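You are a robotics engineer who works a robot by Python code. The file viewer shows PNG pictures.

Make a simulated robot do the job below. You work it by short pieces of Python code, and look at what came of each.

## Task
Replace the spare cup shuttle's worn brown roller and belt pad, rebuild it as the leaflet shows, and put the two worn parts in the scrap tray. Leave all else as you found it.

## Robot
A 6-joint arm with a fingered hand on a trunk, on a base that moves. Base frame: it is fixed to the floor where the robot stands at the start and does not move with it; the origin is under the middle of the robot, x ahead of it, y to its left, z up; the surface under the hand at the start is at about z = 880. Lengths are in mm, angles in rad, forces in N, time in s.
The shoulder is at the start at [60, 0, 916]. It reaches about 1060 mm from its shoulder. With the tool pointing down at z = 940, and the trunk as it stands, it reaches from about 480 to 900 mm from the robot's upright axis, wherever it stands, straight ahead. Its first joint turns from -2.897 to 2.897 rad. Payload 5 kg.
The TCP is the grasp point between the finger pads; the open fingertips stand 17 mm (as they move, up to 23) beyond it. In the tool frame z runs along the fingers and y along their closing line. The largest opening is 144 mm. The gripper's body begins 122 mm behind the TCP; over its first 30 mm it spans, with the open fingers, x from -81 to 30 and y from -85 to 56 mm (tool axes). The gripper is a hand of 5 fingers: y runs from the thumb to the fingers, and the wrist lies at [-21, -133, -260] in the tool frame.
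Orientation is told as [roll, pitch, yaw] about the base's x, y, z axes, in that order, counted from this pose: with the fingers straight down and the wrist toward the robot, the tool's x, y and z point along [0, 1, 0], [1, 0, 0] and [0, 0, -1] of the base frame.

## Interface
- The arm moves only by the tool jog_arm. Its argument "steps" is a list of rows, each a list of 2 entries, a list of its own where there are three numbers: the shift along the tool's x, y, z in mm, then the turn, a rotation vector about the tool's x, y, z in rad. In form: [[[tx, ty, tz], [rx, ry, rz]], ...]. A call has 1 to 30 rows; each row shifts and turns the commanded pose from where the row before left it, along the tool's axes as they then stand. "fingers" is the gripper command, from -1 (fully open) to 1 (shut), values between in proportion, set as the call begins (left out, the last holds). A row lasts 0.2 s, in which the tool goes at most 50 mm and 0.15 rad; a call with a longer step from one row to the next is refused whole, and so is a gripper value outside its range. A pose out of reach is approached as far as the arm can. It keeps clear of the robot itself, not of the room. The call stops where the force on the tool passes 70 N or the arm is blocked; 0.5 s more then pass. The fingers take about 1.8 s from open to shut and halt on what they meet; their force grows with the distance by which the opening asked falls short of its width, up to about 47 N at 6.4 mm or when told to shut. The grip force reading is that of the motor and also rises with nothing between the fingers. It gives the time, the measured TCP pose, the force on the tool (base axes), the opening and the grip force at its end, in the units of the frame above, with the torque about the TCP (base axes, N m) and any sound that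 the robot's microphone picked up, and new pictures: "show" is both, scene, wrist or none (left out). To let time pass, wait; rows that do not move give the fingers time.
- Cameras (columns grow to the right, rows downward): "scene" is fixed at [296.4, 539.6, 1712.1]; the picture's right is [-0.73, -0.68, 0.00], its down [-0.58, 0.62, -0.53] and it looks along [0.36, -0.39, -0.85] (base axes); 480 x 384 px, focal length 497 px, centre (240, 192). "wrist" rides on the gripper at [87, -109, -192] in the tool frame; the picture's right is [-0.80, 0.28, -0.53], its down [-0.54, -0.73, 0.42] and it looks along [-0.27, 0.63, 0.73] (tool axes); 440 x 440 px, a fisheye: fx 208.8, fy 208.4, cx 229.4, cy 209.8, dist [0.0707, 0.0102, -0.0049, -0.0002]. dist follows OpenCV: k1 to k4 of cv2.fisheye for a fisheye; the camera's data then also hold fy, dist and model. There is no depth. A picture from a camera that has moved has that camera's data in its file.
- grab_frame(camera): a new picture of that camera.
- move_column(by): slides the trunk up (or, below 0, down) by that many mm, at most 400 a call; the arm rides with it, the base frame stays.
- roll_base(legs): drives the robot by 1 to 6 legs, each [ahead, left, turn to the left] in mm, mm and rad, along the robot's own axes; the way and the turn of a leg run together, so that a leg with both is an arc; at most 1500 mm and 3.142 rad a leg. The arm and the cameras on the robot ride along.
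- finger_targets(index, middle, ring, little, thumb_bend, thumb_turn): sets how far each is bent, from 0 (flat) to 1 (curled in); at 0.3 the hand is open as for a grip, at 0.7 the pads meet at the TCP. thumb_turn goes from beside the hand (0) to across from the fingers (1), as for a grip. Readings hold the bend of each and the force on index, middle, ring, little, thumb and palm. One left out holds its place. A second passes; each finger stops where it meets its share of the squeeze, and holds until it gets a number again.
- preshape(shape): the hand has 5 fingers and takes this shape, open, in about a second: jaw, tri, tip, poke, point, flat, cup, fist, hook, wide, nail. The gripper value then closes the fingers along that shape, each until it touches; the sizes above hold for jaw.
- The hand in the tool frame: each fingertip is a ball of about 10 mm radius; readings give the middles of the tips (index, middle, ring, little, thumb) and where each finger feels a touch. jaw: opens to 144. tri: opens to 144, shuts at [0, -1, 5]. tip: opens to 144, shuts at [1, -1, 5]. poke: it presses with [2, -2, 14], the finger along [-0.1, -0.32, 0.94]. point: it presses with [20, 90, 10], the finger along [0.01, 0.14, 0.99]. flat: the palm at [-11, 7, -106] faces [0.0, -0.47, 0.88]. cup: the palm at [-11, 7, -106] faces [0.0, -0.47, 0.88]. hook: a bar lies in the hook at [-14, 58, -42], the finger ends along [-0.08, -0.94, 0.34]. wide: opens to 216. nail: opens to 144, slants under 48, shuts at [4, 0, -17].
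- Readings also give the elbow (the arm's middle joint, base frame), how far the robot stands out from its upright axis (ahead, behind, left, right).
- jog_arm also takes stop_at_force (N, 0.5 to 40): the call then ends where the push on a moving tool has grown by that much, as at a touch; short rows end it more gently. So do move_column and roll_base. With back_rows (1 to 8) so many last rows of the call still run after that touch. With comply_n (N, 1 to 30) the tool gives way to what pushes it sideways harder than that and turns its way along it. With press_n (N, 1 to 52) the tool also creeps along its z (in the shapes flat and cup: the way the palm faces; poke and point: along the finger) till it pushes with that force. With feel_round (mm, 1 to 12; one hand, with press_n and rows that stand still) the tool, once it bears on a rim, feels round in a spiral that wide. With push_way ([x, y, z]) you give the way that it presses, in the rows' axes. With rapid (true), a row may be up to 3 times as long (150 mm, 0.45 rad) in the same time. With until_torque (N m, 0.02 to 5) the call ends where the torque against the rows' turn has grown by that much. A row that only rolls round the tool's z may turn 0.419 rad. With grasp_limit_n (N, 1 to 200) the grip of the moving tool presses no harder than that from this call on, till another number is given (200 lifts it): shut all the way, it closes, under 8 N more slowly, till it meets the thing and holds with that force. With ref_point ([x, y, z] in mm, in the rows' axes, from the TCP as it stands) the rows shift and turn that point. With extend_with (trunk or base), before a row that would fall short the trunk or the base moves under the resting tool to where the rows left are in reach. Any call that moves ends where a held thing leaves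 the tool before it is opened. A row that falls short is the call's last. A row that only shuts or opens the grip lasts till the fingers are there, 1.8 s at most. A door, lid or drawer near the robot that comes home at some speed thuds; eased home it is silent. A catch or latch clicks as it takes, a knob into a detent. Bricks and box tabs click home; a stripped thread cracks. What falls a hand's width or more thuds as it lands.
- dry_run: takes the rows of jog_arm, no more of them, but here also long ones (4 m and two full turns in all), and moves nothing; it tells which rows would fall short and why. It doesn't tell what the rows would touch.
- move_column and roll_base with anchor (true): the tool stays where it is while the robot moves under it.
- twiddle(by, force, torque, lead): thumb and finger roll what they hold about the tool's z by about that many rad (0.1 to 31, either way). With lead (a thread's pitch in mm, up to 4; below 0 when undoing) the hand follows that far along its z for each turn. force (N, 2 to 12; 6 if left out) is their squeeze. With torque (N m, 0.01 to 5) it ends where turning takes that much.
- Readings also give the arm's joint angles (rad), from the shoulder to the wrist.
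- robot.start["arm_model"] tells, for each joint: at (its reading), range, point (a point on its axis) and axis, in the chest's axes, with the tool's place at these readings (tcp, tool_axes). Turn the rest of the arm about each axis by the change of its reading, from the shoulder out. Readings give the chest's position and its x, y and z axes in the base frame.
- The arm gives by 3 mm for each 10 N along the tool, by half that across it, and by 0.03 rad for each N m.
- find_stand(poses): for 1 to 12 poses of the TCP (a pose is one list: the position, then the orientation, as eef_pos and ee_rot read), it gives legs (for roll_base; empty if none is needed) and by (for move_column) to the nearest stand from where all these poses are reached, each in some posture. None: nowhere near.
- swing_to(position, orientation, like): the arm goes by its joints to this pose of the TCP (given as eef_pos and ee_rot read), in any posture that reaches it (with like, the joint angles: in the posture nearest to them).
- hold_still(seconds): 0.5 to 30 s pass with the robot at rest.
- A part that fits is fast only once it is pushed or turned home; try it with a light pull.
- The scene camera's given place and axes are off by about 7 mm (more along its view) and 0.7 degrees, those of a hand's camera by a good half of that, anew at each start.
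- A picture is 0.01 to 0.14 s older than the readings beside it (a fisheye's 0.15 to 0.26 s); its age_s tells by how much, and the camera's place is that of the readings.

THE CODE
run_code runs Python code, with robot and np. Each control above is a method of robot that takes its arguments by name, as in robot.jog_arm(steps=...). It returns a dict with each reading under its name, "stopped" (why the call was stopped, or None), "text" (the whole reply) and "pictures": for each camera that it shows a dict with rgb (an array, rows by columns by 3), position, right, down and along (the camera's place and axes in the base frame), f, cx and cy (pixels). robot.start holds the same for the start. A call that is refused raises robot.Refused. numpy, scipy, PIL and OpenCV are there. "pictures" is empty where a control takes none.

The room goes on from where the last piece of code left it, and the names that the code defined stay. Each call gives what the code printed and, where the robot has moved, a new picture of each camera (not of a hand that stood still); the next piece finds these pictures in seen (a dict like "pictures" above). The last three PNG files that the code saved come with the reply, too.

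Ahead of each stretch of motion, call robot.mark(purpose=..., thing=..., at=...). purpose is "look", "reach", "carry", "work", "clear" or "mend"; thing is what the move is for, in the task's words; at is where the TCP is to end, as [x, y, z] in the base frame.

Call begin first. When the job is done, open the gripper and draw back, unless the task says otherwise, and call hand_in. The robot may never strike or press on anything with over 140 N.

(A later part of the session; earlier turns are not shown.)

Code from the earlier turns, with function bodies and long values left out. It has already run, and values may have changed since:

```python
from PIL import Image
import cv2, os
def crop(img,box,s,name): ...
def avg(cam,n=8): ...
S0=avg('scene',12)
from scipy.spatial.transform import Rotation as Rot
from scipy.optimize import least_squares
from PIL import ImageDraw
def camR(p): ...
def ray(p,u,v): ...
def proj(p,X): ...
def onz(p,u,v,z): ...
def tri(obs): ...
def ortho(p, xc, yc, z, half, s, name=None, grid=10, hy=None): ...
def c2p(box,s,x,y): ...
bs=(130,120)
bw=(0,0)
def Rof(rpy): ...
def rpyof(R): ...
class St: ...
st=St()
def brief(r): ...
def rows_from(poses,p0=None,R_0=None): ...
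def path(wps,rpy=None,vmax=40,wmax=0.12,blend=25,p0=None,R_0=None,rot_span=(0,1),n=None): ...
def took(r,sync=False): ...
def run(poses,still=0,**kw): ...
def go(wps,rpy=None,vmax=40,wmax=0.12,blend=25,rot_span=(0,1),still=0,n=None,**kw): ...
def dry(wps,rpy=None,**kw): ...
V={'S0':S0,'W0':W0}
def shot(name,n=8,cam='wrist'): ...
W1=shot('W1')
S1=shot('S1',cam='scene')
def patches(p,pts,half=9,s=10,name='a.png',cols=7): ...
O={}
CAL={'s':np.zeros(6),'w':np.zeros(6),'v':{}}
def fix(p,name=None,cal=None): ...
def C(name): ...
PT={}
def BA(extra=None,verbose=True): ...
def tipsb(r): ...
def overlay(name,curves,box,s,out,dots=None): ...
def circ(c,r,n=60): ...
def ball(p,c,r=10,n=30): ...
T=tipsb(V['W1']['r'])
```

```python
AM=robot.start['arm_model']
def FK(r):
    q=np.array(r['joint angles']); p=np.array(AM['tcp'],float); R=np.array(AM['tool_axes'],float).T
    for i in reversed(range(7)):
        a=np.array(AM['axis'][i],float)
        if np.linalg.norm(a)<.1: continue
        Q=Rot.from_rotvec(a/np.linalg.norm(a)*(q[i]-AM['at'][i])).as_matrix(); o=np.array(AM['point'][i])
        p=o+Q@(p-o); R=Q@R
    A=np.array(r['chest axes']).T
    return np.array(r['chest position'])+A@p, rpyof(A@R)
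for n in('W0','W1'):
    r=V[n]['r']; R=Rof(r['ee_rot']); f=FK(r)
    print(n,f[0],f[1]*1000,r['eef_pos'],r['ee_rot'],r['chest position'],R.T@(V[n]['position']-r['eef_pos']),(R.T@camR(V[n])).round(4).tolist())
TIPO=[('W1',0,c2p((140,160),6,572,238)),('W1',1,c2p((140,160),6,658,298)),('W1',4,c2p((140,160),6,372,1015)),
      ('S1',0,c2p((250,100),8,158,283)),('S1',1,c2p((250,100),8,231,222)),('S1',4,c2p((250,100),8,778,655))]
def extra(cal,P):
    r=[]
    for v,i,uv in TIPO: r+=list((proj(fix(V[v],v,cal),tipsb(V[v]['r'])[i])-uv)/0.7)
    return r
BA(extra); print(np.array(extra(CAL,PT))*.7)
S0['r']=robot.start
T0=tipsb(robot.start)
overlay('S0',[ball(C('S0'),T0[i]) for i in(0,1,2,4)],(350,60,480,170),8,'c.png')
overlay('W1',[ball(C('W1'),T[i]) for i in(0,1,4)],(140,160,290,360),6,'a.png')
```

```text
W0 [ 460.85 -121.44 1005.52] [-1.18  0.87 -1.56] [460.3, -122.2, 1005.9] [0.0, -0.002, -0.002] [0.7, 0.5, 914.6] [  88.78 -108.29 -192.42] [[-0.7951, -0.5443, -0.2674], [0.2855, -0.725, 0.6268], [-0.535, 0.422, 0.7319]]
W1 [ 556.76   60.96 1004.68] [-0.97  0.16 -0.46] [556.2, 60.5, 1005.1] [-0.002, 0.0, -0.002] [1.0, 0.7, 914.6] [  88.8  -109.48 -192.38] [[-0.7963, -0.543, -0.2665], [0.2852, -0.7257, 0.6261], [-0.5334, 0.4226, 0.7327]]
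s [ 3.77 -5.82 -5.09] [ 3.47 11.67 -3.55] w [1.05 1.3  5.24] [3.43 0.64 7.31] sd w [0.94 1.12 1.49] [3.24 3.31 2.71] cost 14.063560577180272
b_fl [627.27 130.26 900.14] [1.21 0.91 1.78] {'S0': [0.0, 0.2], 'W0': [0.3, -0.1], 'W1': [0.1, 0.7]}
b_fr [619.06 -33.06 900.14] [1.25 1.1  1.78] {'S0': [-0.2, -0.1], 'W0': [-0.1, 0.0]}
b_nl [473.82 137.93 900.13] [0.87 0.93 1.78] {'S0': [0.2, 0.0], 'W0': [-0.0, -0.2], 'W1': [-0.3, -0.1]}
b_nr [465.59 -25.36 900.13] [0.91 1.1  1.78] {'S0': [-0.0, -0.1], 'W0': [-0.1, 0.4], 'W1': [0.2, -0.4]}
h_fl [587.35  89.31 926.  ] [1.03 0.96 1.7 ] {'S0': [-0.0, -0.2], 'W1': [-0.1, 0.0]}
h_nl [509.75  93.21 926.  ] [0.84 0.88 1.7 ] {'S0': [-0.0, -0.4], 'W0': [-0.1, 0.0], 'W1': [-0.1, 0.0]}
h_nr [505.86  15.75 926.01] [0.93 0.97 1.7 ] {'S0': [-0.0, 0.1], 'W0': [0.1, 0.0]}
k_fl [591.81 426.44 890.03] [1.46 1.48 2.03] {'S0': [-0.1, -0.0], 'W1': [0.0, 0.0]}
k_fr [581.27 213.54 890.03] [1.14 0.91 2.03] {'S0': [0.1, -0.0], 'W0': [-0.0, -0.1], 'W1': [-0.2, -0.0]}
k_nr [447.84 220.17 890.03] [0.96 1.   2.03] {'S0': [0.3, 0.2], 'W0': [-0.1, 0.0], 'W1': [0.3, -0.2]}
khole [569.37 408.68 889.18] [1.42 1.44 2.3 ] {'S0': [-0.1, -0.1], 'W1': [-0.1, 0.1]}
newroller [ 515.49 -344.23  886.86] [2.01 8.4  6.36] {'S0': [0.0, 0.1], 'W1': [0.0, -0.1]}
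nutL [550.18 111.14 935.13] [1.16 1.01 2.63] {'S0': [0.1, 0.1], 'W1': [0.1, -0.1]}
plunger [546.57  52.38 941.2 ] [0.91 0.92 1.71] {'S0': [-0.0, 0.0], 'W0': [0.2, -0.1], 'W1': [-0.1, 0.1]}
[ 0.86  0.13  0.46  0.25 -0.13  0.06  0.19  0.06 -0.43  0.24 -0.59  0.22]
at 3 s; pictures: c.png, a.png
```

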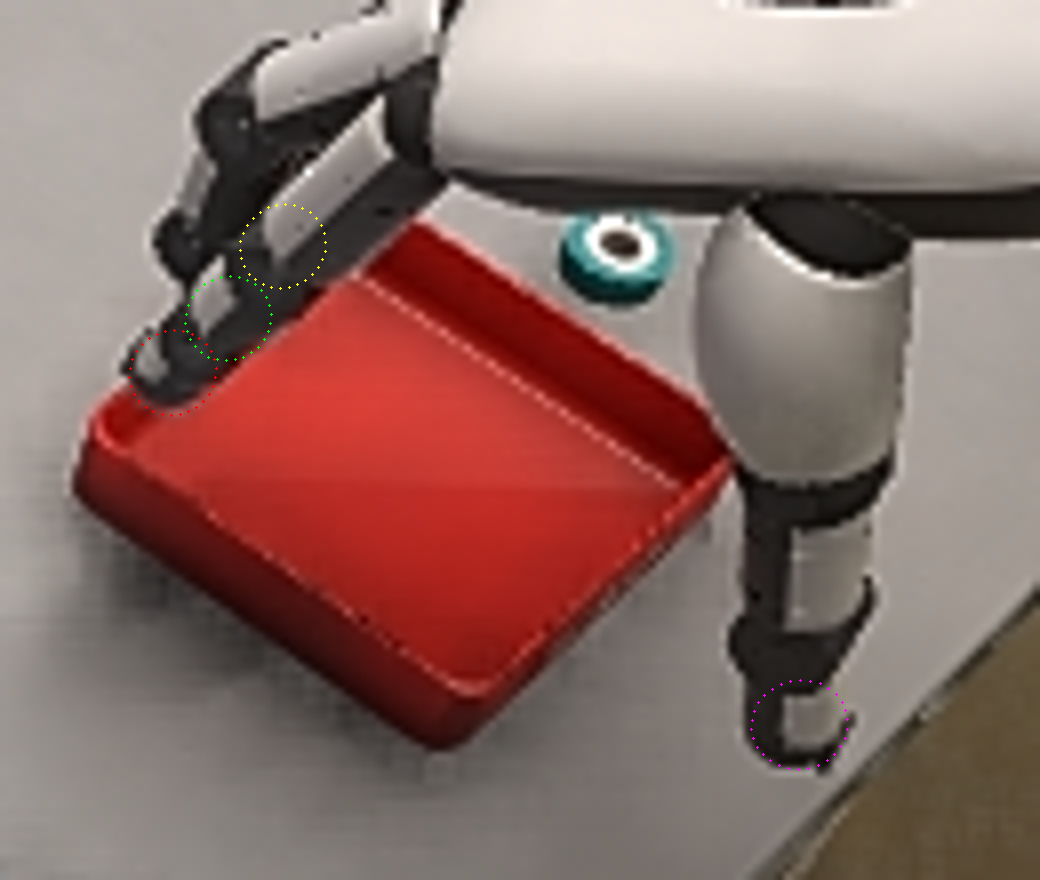

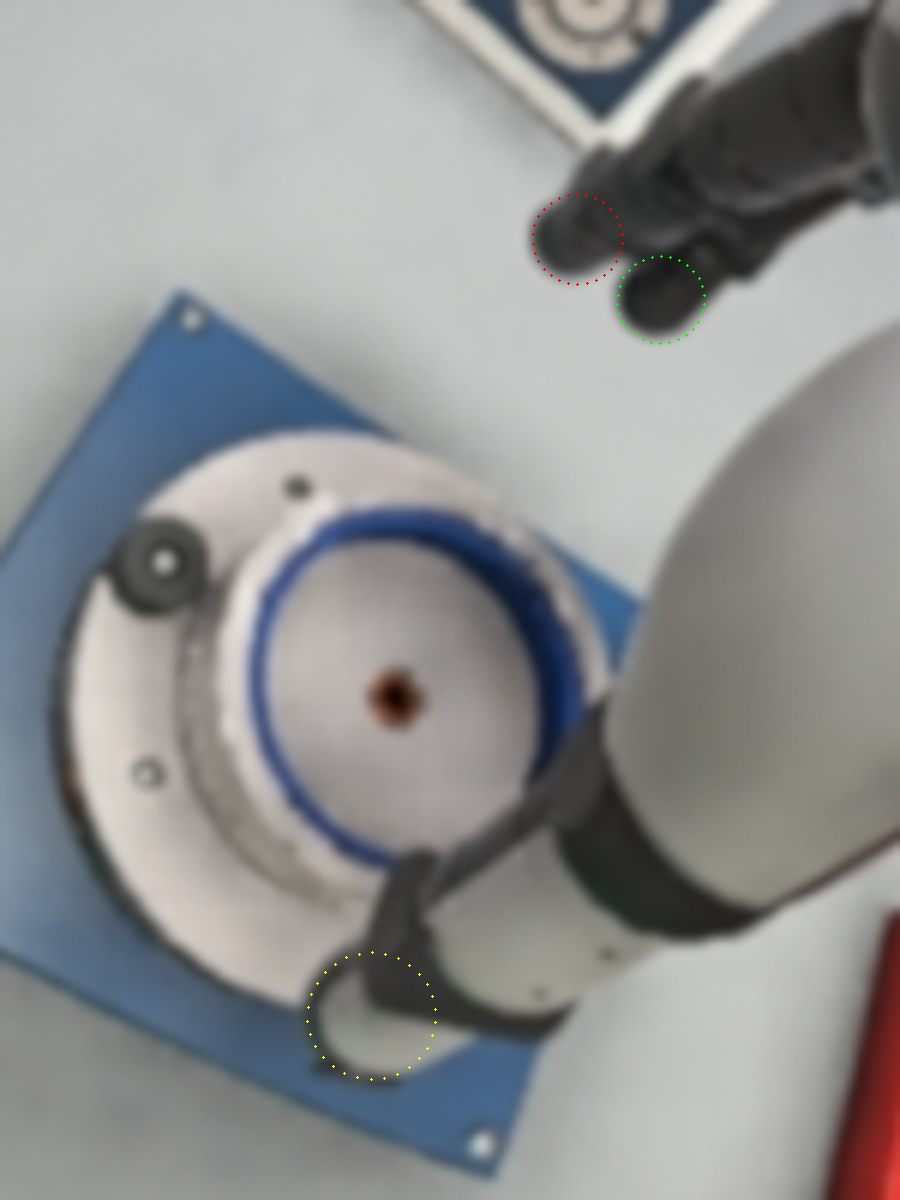

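```python
from scipy.ndimage import map_coordinates, gaussian_filter
def edges(name,curve,rng=2.5,chan=None,sign=0,closed=True,minc=6):
    # returns index, uv of the strongest edge near each curve point, normal
    p=C(name); uv=proj(p,curve); t=(np.roll(uv,-1,0)-np.roll(uv,1,0)) if closed else np.gradient(uv,axis=0)
    t/=np.linalg.norm(t,axis=1)[:,None]; nrm=np.stack([t[:,1],-t[:,0]],1)
    ss=np.arange(-rng-1,rng+1.01,.1); img=p['rgb'].astype(float)
    P=uv[:,None]+ss[None,:,None]*nrm[:,None]
    prof=np.stack([map_coordinates(img[...,c],[P[...,1],P[...,0]],order=3,mode='nearest') for c in range(3)],-1)
    g=(prof[:,10:]-prof[:,:-10]); sm=ss[5:-5]
    if chan is None: m=np.linalg.norm(g,axis=-1)
    else:
        m=g@np.array(chan,float); m=np.abs(m) if sign==0 else m*sign
    j=m.argmax(1); ok=(m.max(1)>minc)&(j>0)&(j<len(sm)-1)
    return np.where(ok)[0],(uv+sm[j][:,None]*nrm)[ok],nrm[ok]
def fitcurve(fun,x0,views,free=None,iters=4,rng=2.5,closed=True,prior=None,**kw):
    x=np.array(x0,float); free=list(range(len(x))) if free is None else free
    for it in range(iters):
        E=[]
        for v,mask in views.items():
            cv=fun(x); i,uv,n=edges(v,cv,rng if it<2 else min(rng,1.5),closed=closed,**kw)
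            if mask is not None: k=mask(cv[i],uv,i); i,uv,n=i[k],uv[k],n[k]
            E.append((C(v),i,uv,n))
        def res(y):
            z=x.copy(); z[free]=y; cv=fun(z)
            r=np.concatenate([((proj(p,cv[i])-uv)*n).sum(1) for p,i,uv,n in E])
            return r if prior is None else np.r_[r,prior(z)]
        s=least_squares(res,x[free],loss='cauchy',f_scale=.3); x[free]=s.x
    print('fit',x,'n',[len(e[1]) for e in E],'mad %.2f'%np.median(np.abs(s.fun))); return x
cf=lambda x:circ(x[:3],x[3],120)
cov_=fitcurve(cf,[546.6,52.5,926,70],{'S0':None,'W0':None,'W1':None})
ring=fitcurve(cf,[546.6,52.5,958,39.5],{'S0':None,'W0':None,'W1':None},chan=[1,0,-1],rng=2.5)
cs=[cf(cov_),cf(ring),circ([*ring[:2],ring[2]],45,80),circ([*ring[:2],926],45,80)]
overlay('S0',cs,(265,140,355,225),11,'a.png'); overlay('W0',cs,(70,115,180,215),10,'b.png'); overlay('W1',cs,(140,220,260,340),9,'c.png')
```

```text
fit [546.3   52.56 925.97  69.15] n [117, 111, 92] mad 0.20
fit [546.45  52.23 954.8   40.32] n [101, 120, 91] mad 0.13
at 3 s; pictures: a.png, b.png, c.png
```

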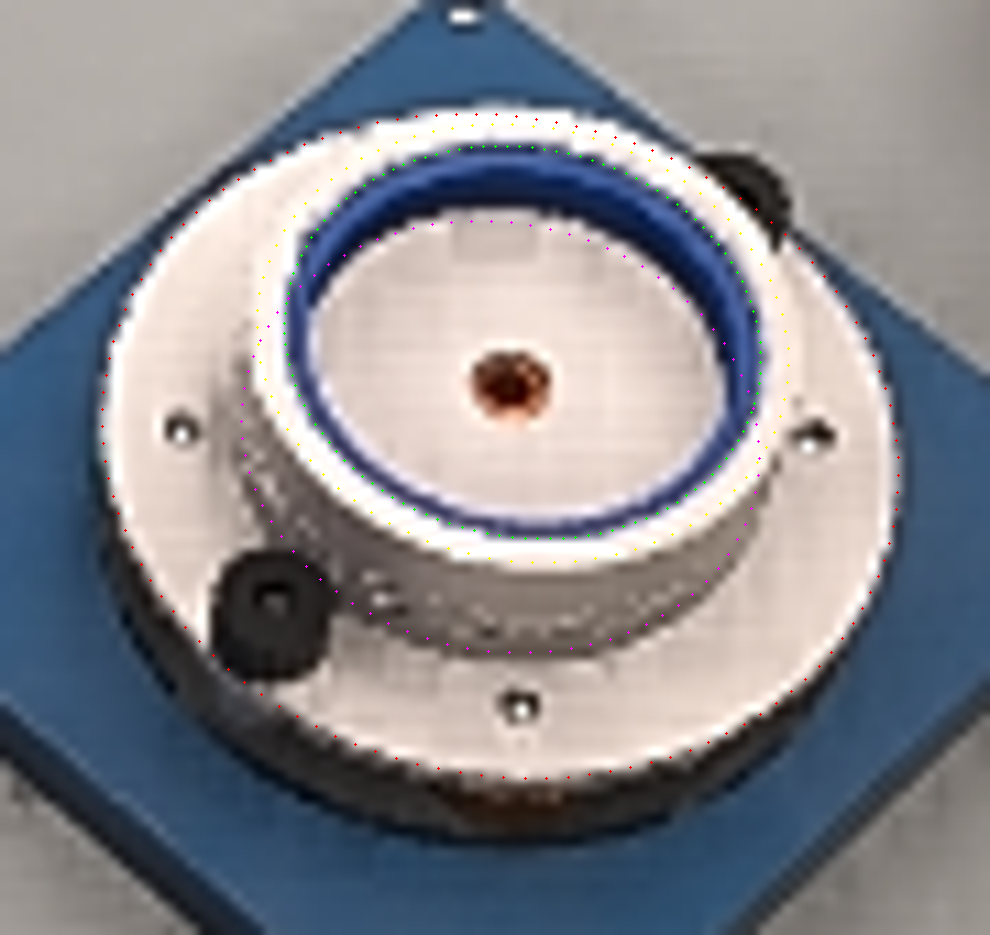

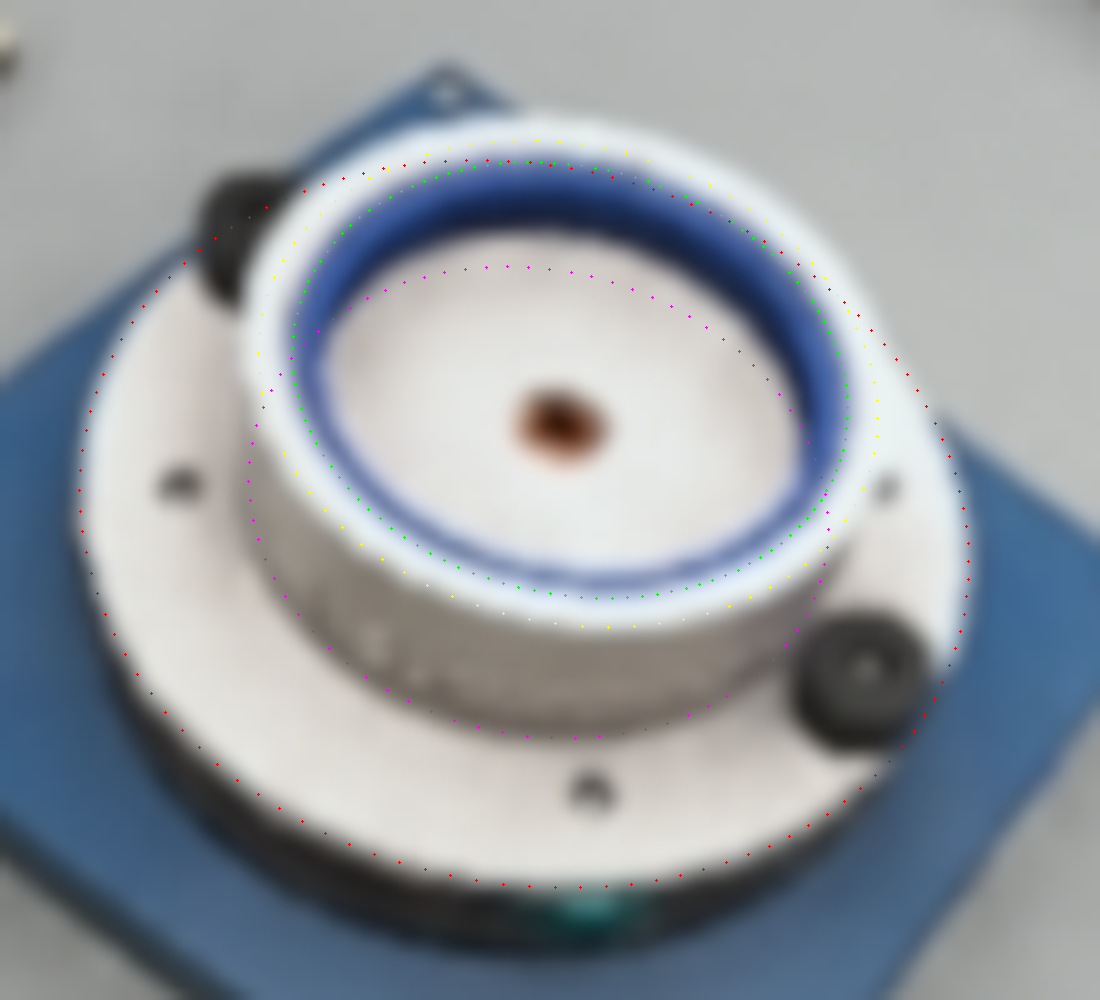

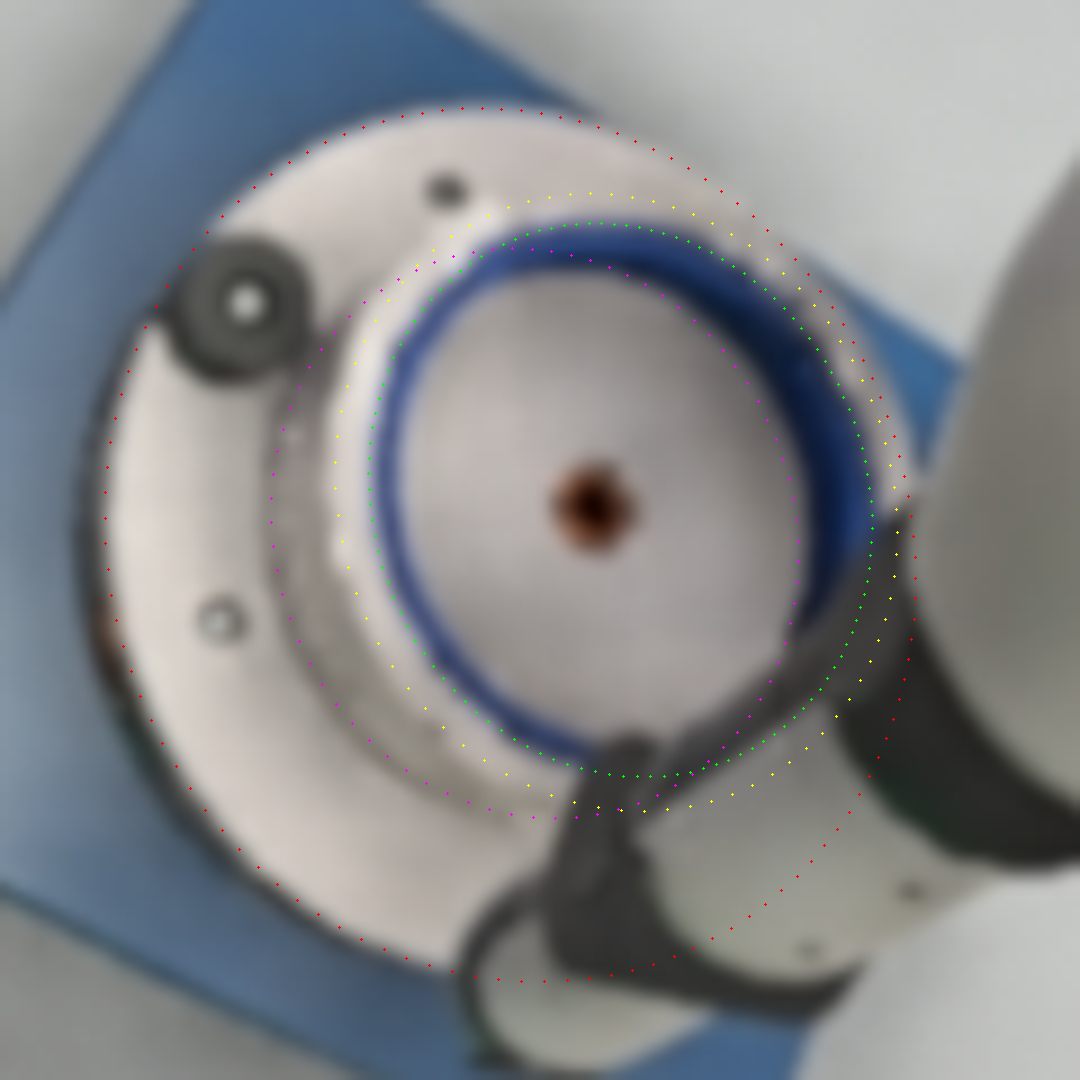

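```python
def fw(w): return float(np.clip(1-w/72,-1,1))
go([[546.5,53.5,990],[546.5,53.5,956]],[0,0,0],vmax=20,fingers=fw(116))
W2=shot('W2'); print(tipsb(st.r)); print(FK(st.r), st.p)
T=tipsb(st.r)
overlay('W2',[ball(C('W2'),T[i]) for i in(0,1,4)]+cs,(110,160,290,340),6,'a.png')
```

```text
time_s 4.7 | eef_pos [546.3, 54.9, 956.1] | ee_rot [-0.002, 0.0, -0.001] | force [0.1, -0.2, 0.9] | ft_torque [-0.02, -0.01, 0.01] | gripper_width 111.9 | grip_force 0.0 | finger forces [0.0, 0.0, 0.0, 0.0, 0.1, 0.0] | fingertips [[12.2, 64.0, 6.2], [-13.4, 65.5, 6.1], [-35.2, -9.8, -79.9], [-51.8, -11.9, -88.7], [0.8, -61.5, 5.0]] | joint angles [-0.093, -0.262, 0.0, 2.053, -0.302, 0.829, -0.077]
{"joints allow a turn about the tool's z of": [2.443, -2.094]}
[[ 610.31   67.02  949.88]
 [ 611.79   41.42  950.03]
 [ 536.46   19.87 1036.07]
 [ 534.35    3.29 1044.9 ]
 [ 484.8    55.75  951.1 ]]
(array([546.8 ,  54.75, 954.35]), array([-0.,  0., -0.])) [546.5  53.5 956. ]
at 5 s; pictures: scene, wrist, a.png
```

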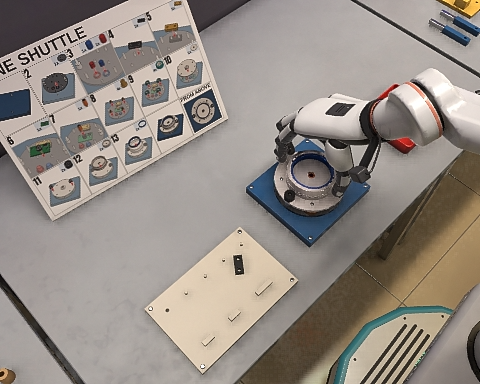

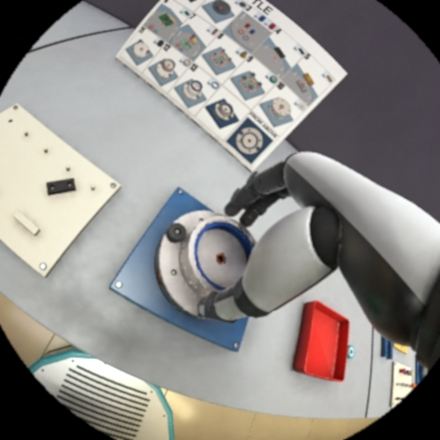

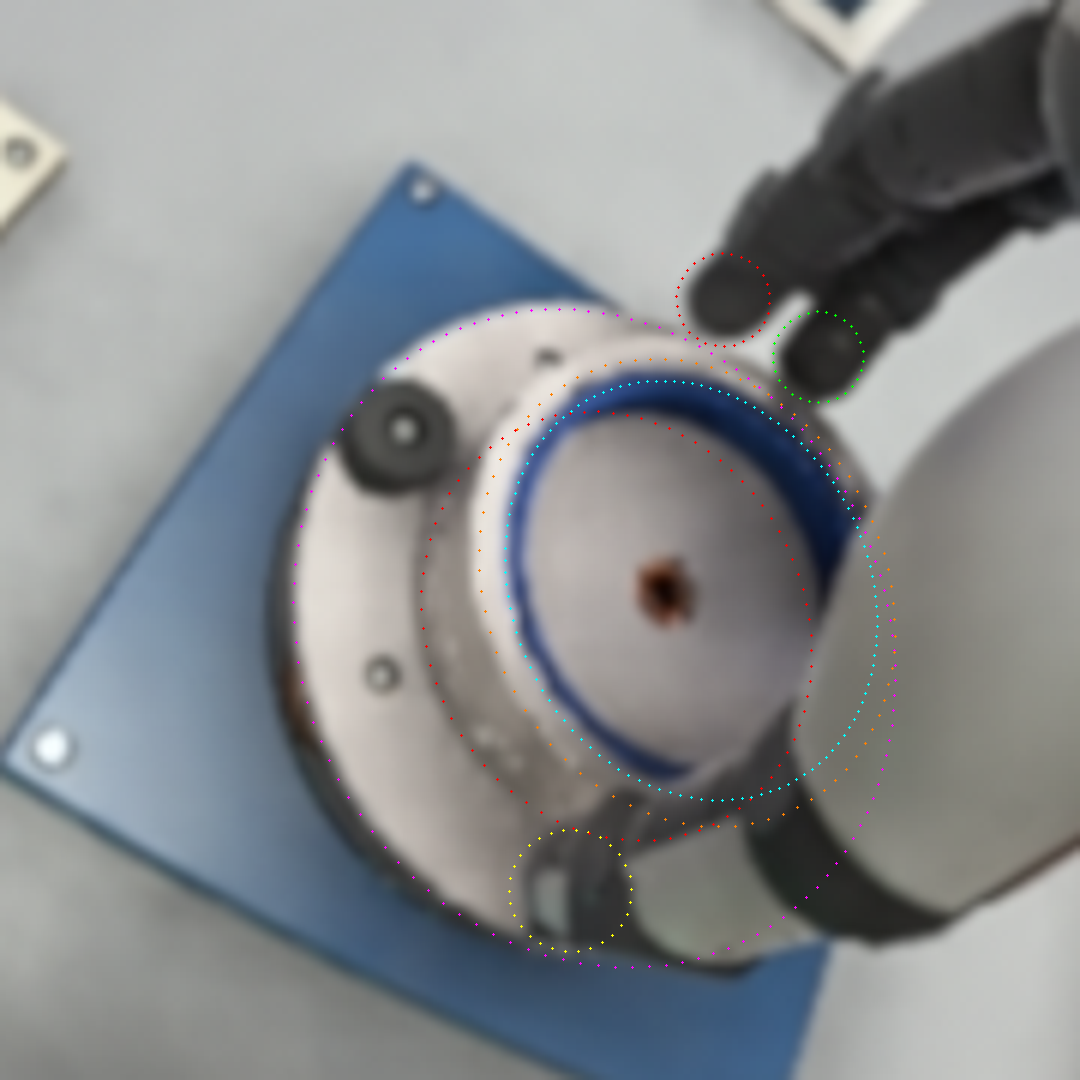

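```python
def opatch(p,c,half,s):
    g=np.arange(-half,half+1e-6,1/s); X=np.stack(np.meshgrid(c[0]+g,c[1]+g,indexing='ij')+(np.full((len(g),len(g)),c[2]),),-1) if isinstance(np.meshgrid(g,g),tuple) else np.stack(np.meshgrid(c[0]+g,c[1]+g,indexing='ij')+[np.full((len(g),len(g)),c[2])],-1)
    uv=proj(p,X); img=p['rgb'].astype(np.float32)
    return np.stack([map_coordinates(img[...,k],[uv[...,1],uv[...,0]],order=3,mode='nearest') for k in range(3)],-1).astype(np.float32)
def track(name,ref,keys,half=9,rng=4,s=5,minq=0.85):
    out={}
    for k in keys:
        if k not in O[ref]: continue
        c=onz(C(ref),*O[ref][k],PT[k][2])
        a=opatch(C(ref),c,half,s); b=opatch(C(name),c,half+rng,s)
        m=cv2.matchTemplate(b,a,cv2.TM_CCOEFF_NORMED); i,j=np.unravel_index(m.argmax(),m.shape)
        d=np.array([i/s-rng,j/s-rng,0]); print(k,d[:2],'%.2f'%m.max(),end='; ')
        if m.max()>minq and abs(d).max()<rng-.1: out[k]=tuple(proj(C(name),c+d))
    print(); O.setdefault(name,{}).update(out); return out
track('W2','W1',list(O['W1']))
patches(W2,O['W2'])
TIPO+=[('W2',0,c2p((110,160),6,728,297)),('W2',1,c2p((110,160),6,821,356))]
BA(extra); print(np.array(extra(CAL,PT))*.7); print(CAL['v'])
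for n in('W0','W1','W2'):
    r=V[n]['r']; R=Rof(r['ee_rot']); print(n,R.T@(V[n]['position']-r['eef_pos']),Rot.from_matrix((R.T@camR(V[n]))@(Rof(V['W0']['r']['ee_rot']).T@camR(V['W0'])).T).as_rotvec()*1000,r['chest position'],r['robot x, y, heading'])
```

```text
b_fl [0.8 1. ] 0.99; b_nl [1.6 0.8] 0.97; b_nr [1.6 1.6] 0.91; plunger [1.  0.8] 0.97; nutL [1.4 0.8] 0.92; h_nl [1.4 1. ] 0.98; h_fl [1.8 2.6] 0.85; k_fr [1.2 0.2] 0.98; k_nr [1.6 0.2] 0.98; k_fl [ 1.  -0.6] 0.96; khole [ 1.2 -0.4] 1.00; newroller [2.  0.8] 0.95; 
s [ 5.51 -6.02 -7.38] [ 3.12  8.91 -1.79] w [0.81 1.54 4.43] [3.52 1.13 8.42] sd w [0.87 1.09 1.49] [3.26 3.03 2.56] cost 24.69299815297642
b_fl [628.13 130.88 899.49] [1.22 0.82 1.65] {'S0': [-0.1, 0.2], 'W0': [0.4, -0.1], 'W1': [0.1, 0.6], 'W2': [0.5, 0.7]}
b_fr [619.7  -32.83 899.48] [1.28 1.03 1.65] {'S0': [-0.2, -0.1], 'W0': [-0.2, -0.1]}
b_nl [474.08 138.68 899.48] [0.85 0.86 1.65] {'S0': [0.1, 0.1], 'W0': [0.0, -0.2], 'W1': [-0.4, -0.2], 'W2': [-0.3, 0.1]}
b_nr [465.59 -24.97 899.47] [0.91 1.04 1.65] {'S0': [0.1, -0.1], 'W0': [-0.2, 0.3], 'W1': [0.1, -0.4], 'W2': [0.5, -0.1]}
h_fl [587.82  89.62 925.45] [1.04 0.89 1.59] {'S0': [0.0, -0.2], 'W1': [-0.1, 0.0]}
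h_nl [510.04  93.83 925.45] [0.85 0.81 1.59] {'S0': [-0.1, -0.3], 'W0': [-0.1, 0.0], 'W1': [-0.2, -0.1], 'W2': [0.1, 0.2]}
h_nr [506.02  16.09 925.46] [0.94 0.91 1.59] {'S0': [-0.0, 0.1], 'W0': [0.1, 0.0]}
k_fl [592.66 427.63 889.51] [1.42 1.47 1.89] {'S0': [-0.0, -0.0], 'W1': [0.1, 0.1], 'W2': [-0.1, -0.2]}
k_fr [581.85 214.16 889.51] [1.13 0.82 1.88] {'S0': [0.1, -0.1], 'W0': [0.1, 0.0], 'W1': [-0.1, -0.0], 'W2': [-0.2, -0.1]}
k_nr [447.95 220.99 889.52] [0.92 0.95 1.89] {'S0': [0.3, 0.2], 'W0': [-0.0, 0.1], 'W1': [0.2, -0.1], 'W2': [0.0, -0.0]}
khole [570.24 409.86 888.53] [1.37 1.44 2.08] {'S0': [-0.1, -0.1], 'W1': [0.1, 0.1], 'W2': [-0.2, -0.0]}
newroller [ 515.14 -341.81  887.94] [1.75 6.23 4.33] {'S0': [0.0, 0.0], 'W1': [0.1, -0.1], 'W2': [-0.0, 0.1]}
nutL [550.35 111.81 935.15] [1.13 0.84 2.21] {'S0': [0.1, 0.2], 'W1': [-0.0, -0.2], 'W2': [0.1, 0.1]}
plunger [546.81  52.76 940.85] [0.9  0.85 1.58] {'S0': [-0.0, 0.0], 'W0': [0.2, -0.1], 'W1': [-0.1, 0.0], 'W2': [0.0, 0.0]}
[ 0.98  0.34  0.57  0.43  0.34  0.15  0.44  0.07 -0.2   0.24 -0.47 -0.   -0.76 -0.18 -0.54 -0.55]
{'W0': array([ 0.02, -0.03, -0.02,  0.  ,  0.  ,  0.  ]), 'W1': array([-0.1 , -0.25,  0.6 ,  0.  ,  0.  ,  0.  ]), 'W2': array([ 0.1 ,  0.41, -0.35, -0.  , -0.  , -0.  ])}
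W0 [  88.78 -108.29 -192.42] [0. 0. 0.] [0.7, 0.5, 914.6] [-0.4, 2.9, -0.001]
W1 [  88.8  -109.48 -192.38] [0.61 1.85 0.79] [1.0, 0.7, 914.6] [-0.4, 2.9, -0.001]
W2 [  87.11 -108.09 -193.37] [0.26 2.01 2.13] [1.0, 0.7, 914.6] [-0.4, 2.9, -0.001]
at 5 s; pictures: a.png
```

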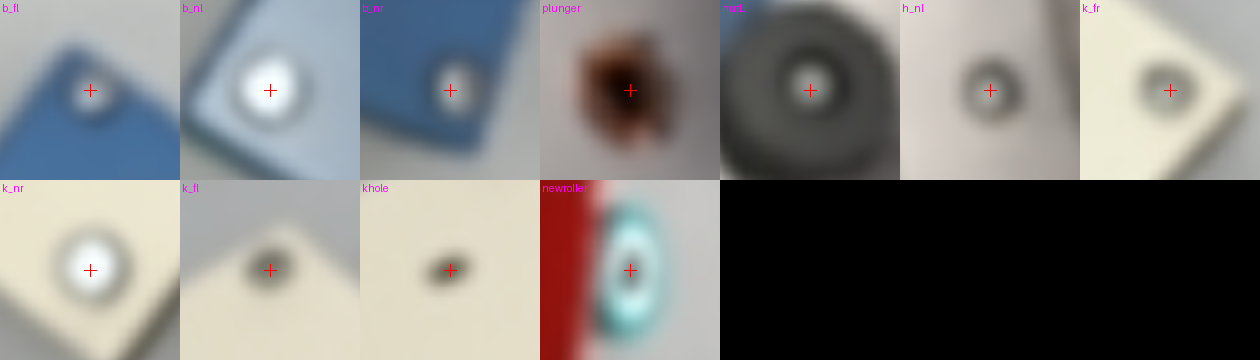

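```python
MG_p=np.array([87.5,-108.8,-192.4]); MG_R=Rot.from_matrix([Rof(V[n]['r']['ee_rot']).T@camR(V[n]) for n in('W0','W1','W2')]).mean().as_matrix()
def tprior(name):
    p=V[name]; r=p['r']; Re=Rof(r['ee_rot']); Rc=camR(p)@MG_R.T
    R=Rot.from_matrix([Re,Rc]).mean().as_matrix()
    return 0.55*np.array(r['eef_pos'])+0.45*(p['position']-R@MG_p),R
TP={}
def toolpose(name,cal=None):
    cal=cal or CAL
    if name not in TP: TP[name]=tprior(name)
    t,R=TP[name]; c=cal['v'].get(name,np.zeros(6))
    return t+c[:3],Rot.from_rotvec(c[3:]).as_matrix()@R
def fix(p,name=None,cal=None):
    cal=cal or CAL; q=dict(p)
    if p.get('model')=='fisheye':
        t,R=toolpose(name,cal); c=cal['w']; Rc=R@MG_R; q['position']=t+R@MG_p+Rc@c[:3]; R2=Rc@Rot.from_rotvec(c[3:]).as_matrix()
    else:
        c=cal['s']; R=camR(p); R2=R@Rot.from_rotvec(c[3:]).as_matrix(); q['position']=p['position']+R@c[:3]
    q['right'],q['down'],q['along']=R2.T
    return q
def tipsv(name,cal=None):
    if V[name].get('model')!='fisheye': return tipsb(V[name]['r'])
    t,R=toolpose(name,cal); return t+np.array(V[name]['r']['fingertips'])@R.T
def extra(cal,P):
    r=[]
    for v,i,uv in TIPO: r+=list((proj(fix(V[v],v,cal),tipsv(v,cal)[i])-uv)/0.7)
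    return r
VS=np.array([.5,.5,.5,.001,.001,.001])
def BA(extra=extra,verbose=True):
    views=list(O); wv=[v for v in views if V[v].get('model')=='fisheye']
    names=sorted({k for v in views for k in O[v]}); names=[k for k in names if sum(k in O[v] for v in views)>=2]
    X0=[PT[k] if k in PT else tri([(C(v),*O[v][k]) for v in views if k in O[v]])[0] for k in names]
    x0=np.r_[CAL['s'],CAL['w'],np.zeros(6*len(wv)),np.ravel(X0)]
    def un(x):
        cal={'s':x[:6],'w':x[6:12],'v':{v:x[12+6*i:18+6*i] for i,v in enumerate(wv)}}
        return cal,dict(zip(names,x[12+6*len(wv):].reshape(-1,3)))
    def res(x):
        cal,P=un(x); r=[]
        for v in views:
            q=fix(V[v],v,cal); ks=[k for k in O[v] if k in P]
            if ks: r+=list(((proj(q,np.array([P[k] for k in ks]))-np.array([O[v][k] for k in ks]))/0.25).ravel())
        r+=list(cal['s']/[5,5,8,.008,.008,.008])+list(cal['w']/[2.5,2.5,4,.005,.005,.005])
        for v in wv: r+=list(cal['v'][v]/VS)
        for grp in (['b_fr','b_fl','b_nl','b_nr'],['k_fr','k_nr','k_fl'],['h_nl','h_nr','h_fl']):
            z=np.array([P[k][2] for k in grp]); r+=list((z-z.mean())/0.1)
        r+=list((P['b_fr']+P['b_nl']-P['b_fl']-P['b_nr'])/0.3)
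        r.append((P['b_fr']-P['b_fl'])@(P['b_nl']-P['b_fl'])/170/0.3)
        r.append((P['k_fl']-P['k_fr'])@(P['k_nr']-P['k_fr'])/200/0.3)
        if extra: r+=list(extra(cal,P))
        return np.array(r)
    s=least_squares(res,x0,loss='soft_l1',x_scale='jac'); cal,P=un(s.x); CAL['s']=cal['s'];CAL['w']=cal['w'];CAL['v'].update(cal['v']); PT.update(P)
    sd=np.sqrt(np.diag(np.linalg.inv(s.jac.T@s.jac)))
    print('s',cal['s'][:3],cal['s'][3:]*1000,'w',cal['w'][:3],cal['w'][3:]*1000,'sd w',sd[6:9],sd[9:12]*1000,'cost',s.cost)
    if verbose:
        for i,k in enumerate(names): print(k,P[k],sd[12+6*len(wv)+3*i:][:3],'maxres %.1f'%max(np.abs(proj(C(v),P[k])-O[v][k]).max() for v in views if k in O[v]))
        for v in wv: print(v,cal['v'][v][:3],cal['v'][v][3:]*1000,end='; ')
        print()
for v in('W1','W2'): O[v]['b_fl']=tuple(np.array(O[v]['b_fl'])+[.2,.4])
O['W2']['b_nr']=tuple(np.array(O['W2']['b_nr'])+[.4,0])
CAL['v']={}; BA(); print(np.array(extra(CAL,PT))*.7); print(toolpose('W2')[0])
ring=fitcurve(cf,ring,{'S0':None,'W0':None,'W1':None,'W2':None},chan=[1,0,-1],rng=2)
cov_=fitcurve(cf,cov_,{'S0':None,'W0':None,'W1':None,'W2':None})
```

```text
s [ 4.26 -6.18 -7.52] [ 2.92  9.95 -0.58] w [0.22 0.78 4.09] [2.32 1.83 9.65] sd w [0.84 0.94 1.33] [3.01 2.9  2.58] cost 20.251560398389444
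b_fl [628.27 131.   899.41] [1.2  0.91 1.55] maxres 0.3
b_fr [619.47 -32.87 899.4 ] [1.21 0.97 1.55] maxres 0.2
b_nl [474.27 139.04 899.39] [0.87 0.93 1.54] maxres 0.2
b_nr [465.38 -24.65 899.39] [0.86 0.99 1.54] maxres 0.3
h_fl [587.93  89.97 925.32] [1.03 0.89 1.49] maxres 0.1
h_nl [510.16  94.22 925.32] [0.85 0.84 1.48] maxres 0.3
h_nr [505.97  16.34 925.33] [0.89 0.86 1.49] maxres 0.1
k_fl [593.2  427.86 889.46] [1.53 1.82 1.77] maxres 0.1
k_fr [582.13 214.44 889.47] [1.15 1.04 1.76] maxres 0.2
k_nr [448.21 221.53 889.48] [0.98 1.12 1.76] maxres 0.3
khole [570.8  410.15 888.44] [1.46 1.75 1.93] maxres 0.1
newroller [ 514.54 -341.6   887.91] [1.6  5.38 3.71] maxres 0.1
nutL [550.4  112.19 935.18] [1.08 0.89 1.97] maxres 0.2
plunger [546.92  53.02 940.62] [0.9  0.83 1.48] maxres 0.1
W0 [-0.05  0.09  0.04] [ 0.15 -0.06 -0.24]; W1 [ 0.54  0.64 -0.78] [-0.42 -0.11  0.48]; W2 [-0.39 -0.86  0.39] [ 0.36  0.06 -0.16]; 
[ 0.2   0.15 -0.2   0.22 -0.46 -0.11  0.52  0.04 -0.14  0.2  -0.32 -0.14  0.35  0.13  0.54 -0.25]
[546.21  53.86 956.92]
fit [546.81  52.91 954.32  40.42] n [99, 120, 91, 81] mad 0.12
fit [546.69  53.19 925.43  69.42] n [118, 112, 95, 81] mad 0.20
at 5 s; pictures: none, as the robot has not moved
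```

```python
go([[546.8,52.3,951]],vmax=10,n=1,still=1,fingers=fw(104))
run([],still=1,fingers=1,grasp_limit_n=25)
print(st.r['text'])
W3=shot('W3')
robot.mark(purpose='work',thing='cup nest',at=[547,53,965])
go([st.p+[0,0,12]],n=3,stop_at_force=15)
W4=shot('W4')
a=overlay('W3',[],(140,170,280,330),4.5,None); b=overlay('W4',[],(140,170,280,330),4.5,None)
def side(*ims,name='a.png'):
    o=Image.new('RGB',(sum(i.width for i in ims),max(i.height for i in ims))); x=0
    for i in ims: o.paste(i,(x,0)); x+=i.width
    o.save(name)
side(a,b)
```

```text
time_s 5.6 | eef_pos [547.4, 53.2, 950.5] | ee_rot [-0.002, 0.0, -0.002] | force [0.7, -0.3, 0.3] | ft_torque [-0.04, -0.03, 0.03] | gripper_width 100.4 | grip_force 0.0 | finger forces [0.0, 0.0, 0.1, 0.0, 0.1, 0.0] | fingertips [[12.8, 60.7, 6.1], [-13.2, 59.9, 6.1], [-35.4, -10.2, -78.7], [-51.4, -12.1, -87.4], [0.1, -58.1, 4.8]] | joint angles [-0.087, -0.26, 0.0, 2.063, -0.295, 0.813, -0.077]
{"joints allow a turn about the tool's z of": [2.443, -2.094]}
time_s 6.7 | eef_pos [546.9, 53.2, 950.5] | ee_rot [-0.002, 0.0, -0.002] | force [-2.2, -0.3, -0.1] | ft_torque [-0.03, 0.09, -0.01] | gripper_width 87.3 | grip_force 24.8 | finger forces [7.0, 7.1, 0.1, 0.1, 15.5, 0.1] | fingertips [[11.8, 53.9, 6.2], [-12.9, 53.1, 4.4], [-35.1, -9.8, -82.5], [-50.5, -11.9, -90.4], [-0.5, -54.6, 4.3]] | joint angles [-0.087, -0.262, 0.0, 2.063, -0.297, 0.815, -0.077]
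{'mean force': [0.14, 0.07, -0.08], 'touch': [[11.0, 45.3, 6.2], [-10.7, 45.5, 4.7], None, None, [1.5, -46.7, 3.6]], "joints allow a turn about the tool's z of": [2.443, -2.094]}
time_s: 6.7
eef_pos: [546.9, 53.2, 950.5]
ee_rot: [-0.002, 0.0, -0.002]
force: [-2.2, -0.3, -0.1]
mean force: [0.14, 0.07, -0.08]
ft_torque: [-0.03, 0.09, -0.01]
gripper_width: 87.3
grip_force: 24.8
shape: tri
bend: [0.46, 0.46, 0.96, 0.98, 0.46, 0.99]
finger forces: [7.0, 7.1, 0.1, 0.1, 15.5, 0.1]
fingertips: [[11.8, 53.9, 6.2], [-12.9, 53.1, 4.4], [-35.1, -9.8, -82.5], [-50.5, -11.9, -90.4], [-0.5, -54.6, 4.3]]
touch: [[11.0, 45.3, 6.2], [-10.7, 45.5, 4.7], -, -, [1.5, -46.7, 3.6]]
joint angles: [-0.087, -0.262, 0.0, 2.063, -0.297, 0.815, -0.077]
elbow: [4.7, -7.2, 1267.0]
joints allow a turn about the tool's z of: [2.443, -2.094]
trunk travel left (down, up): [-325.0, 265.0]
robot x, y, heading: [-0.4, 2.9, -0.001]
stands out: [645.0, 319.0, 319.0, 319.0]
chest position: [0.9, 0.7, 914.6]
chest axes: [[1.0, 0.0, -0.0003], [0.0, 1.0, -0.0005], [0.0003, 0.0005, 1.0]]
time_s 7.8 | eef_pos [547.7, 51.8, 963.9] | ee_rot [-0.002, 0.0, -0.002] | force [-0.1, -0.1, -7.1] | ft_torque [0.02, 0.01, 0.03] | gripper_width 85.1 | grip_force 25.4 | finger forces [11.7, 11.5, 0.0, 0.0, 23.1, 0.0] | fingertips [[13.1, 53.6, 5.3], [-12.9, 53.1, 4.4], [-35.6, -6.6, -92.0], [-52.0, -8.0, -99.9], [-0.1, -54.3, 4.2]] | joint angles [-0.089, -0.265, 0.0, 2.035, -0.305, 0.852, -0.089]
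{'touch': [[11.8, 45.9, 6.8], [-10.9, 45.3, 5.3], None, None, [1.4, -46.2, 3.5]], "joints allow a turn about the tool's z of": [2.443, -2.094]}
at 8 s; pictures: scene, wrist, a.png
```

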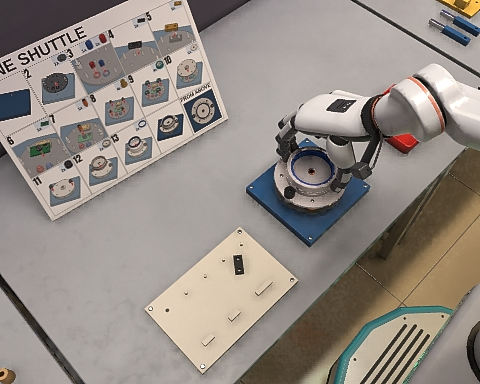

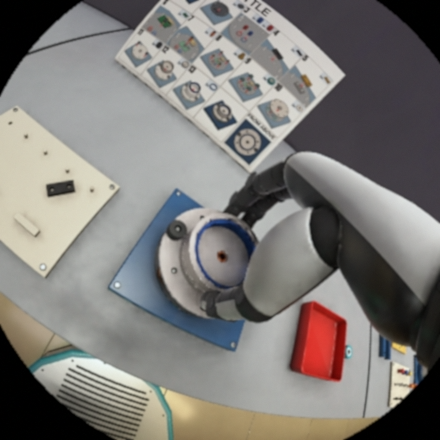

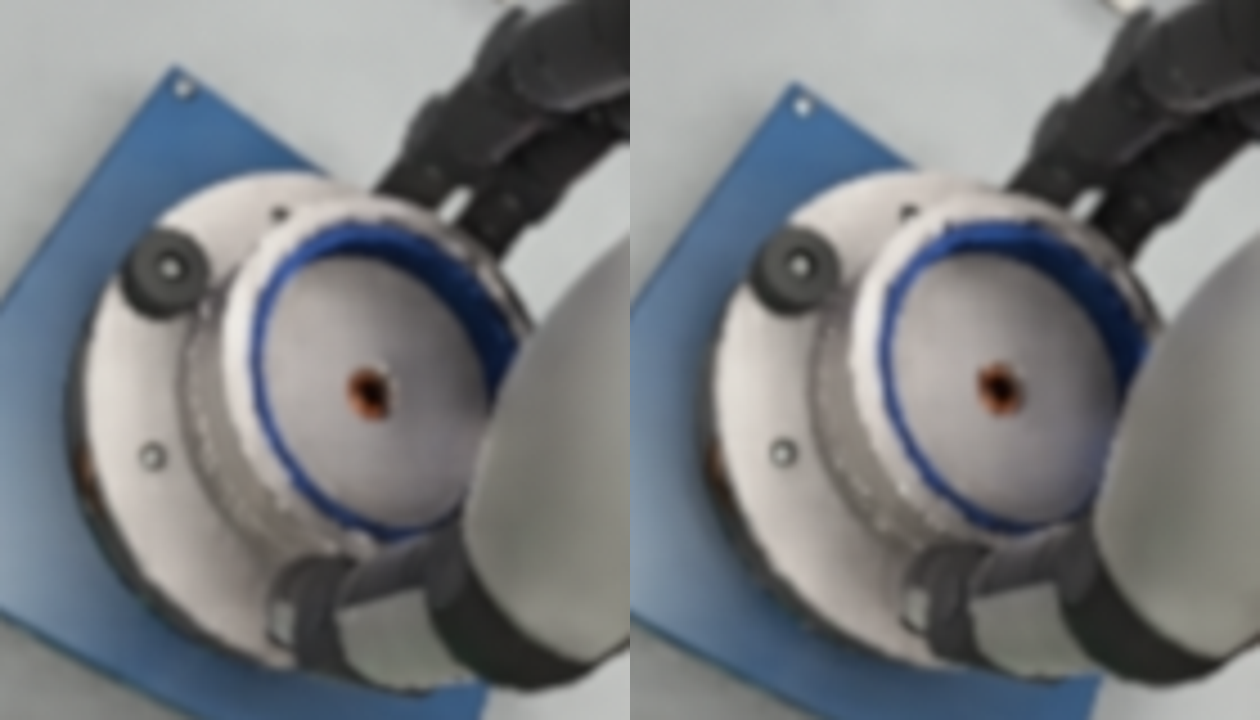

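```python
FIX=['b_fl','b_nl','b_nr','b_fr','k_fr','k_nr','k_fl','khole']
def locate(name,ref='W2',keys=None,minq=.88,show=False):
    keys=keys or FIX
    for it in range(1):
        O.pop(name,None); out=track(name,ref,keys,minq=minq)
    ks=list(out)
    def res(c):
        cal=dict(CAL); cal['v']={name:c}
        r=((proj(fix(V[name],name,cal),np.array([PT[k] for k in ks]))-np.array([out[k] for k in ks]))/.2).ravel() if ks else []
        return np.r_[r,c/VS]
    s=least_squares(res,np.zeros(6),loss='soft_l1',x_scale='jac'); CAL['v'][name]=s.x
    t,R=toolpose(name); print(name,'tool',t,rpyof(R)*1000,'corr',s.x[:3],s.x[3:]*1000,'maxres %.2f'%(np.abs(s.fun[:-6]).max()*.2 if ks else 0),'cmd',st.p)
    return t,R
t3,R3=locate('W3'); t4,R4=locate('W4')
for n,z in(('W3',0),('W4',t4[2]-t3[2])):
    fitcurve(cf,np.array(cov_)+[0,0,z,0],{n:None},free=[0,1,2],rng=2)
S4=shot('S4',cam='scene')
fitcurve(cf,np.array(cov_)+[0,0,13,0],{'W4':None,'S4':None},free=[0,1,2],rng=2)
crop(S4['rgb'],(250,120,380,250),8,'a.png')
crop(S0['rgb'],(0,60,100,130),12,'b.png')
```

```text
b_fl [-0.8  0.8] 1.00; b_nl [-0.2  0.6] 0.99; b_nr [-0.2  1.2] 0.98; k_fr [-0.4  0.6] 0.99; k_nr [-0.2  0.6] 0.99; k_fl [-0.2  0.2] 0.99; khole [-0.2  0.4] 1.00; 
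W3 tool [547.16  52.52 950.7 ] [-1.36  0.78 -2.2 ] corr [ 0.15 -0.64  0.46] [-0.18  0.03  0.23] maxres 0.51 cmd [546.8  52.3 963. ]
b_fl [ 1.8 -0.6] 0.96; b_nl [ 1.2 -0.6] 0.98; b_nr [ 1.  -1.6] 0.97; k_fr [1.8 0. ] 0.99; k_nr [0.8 0. ] 0.99; k_fl [1.6 1.2] 0.99; khole [1.2 1.2] 1.00; 
W4 tool [546.69  52.72 962.13] [-2.05  0.93 -1.82] corr [-0.83  0.41 -1.4 ] [ 0.08  0.04 -0.35] maxres 0.37 cmd [546.8  52.3 963. ]
fit [547.2   53.34 924.79  69.42] n [83] mad 0.21
fit [547.87  53.66 935.3   69.42] n [79] mad 0.19
fit [547.61  53.63 935.98  69.42] n [80, 104] mad 0.21
at 8 s; pictures: a.png, b.png
```

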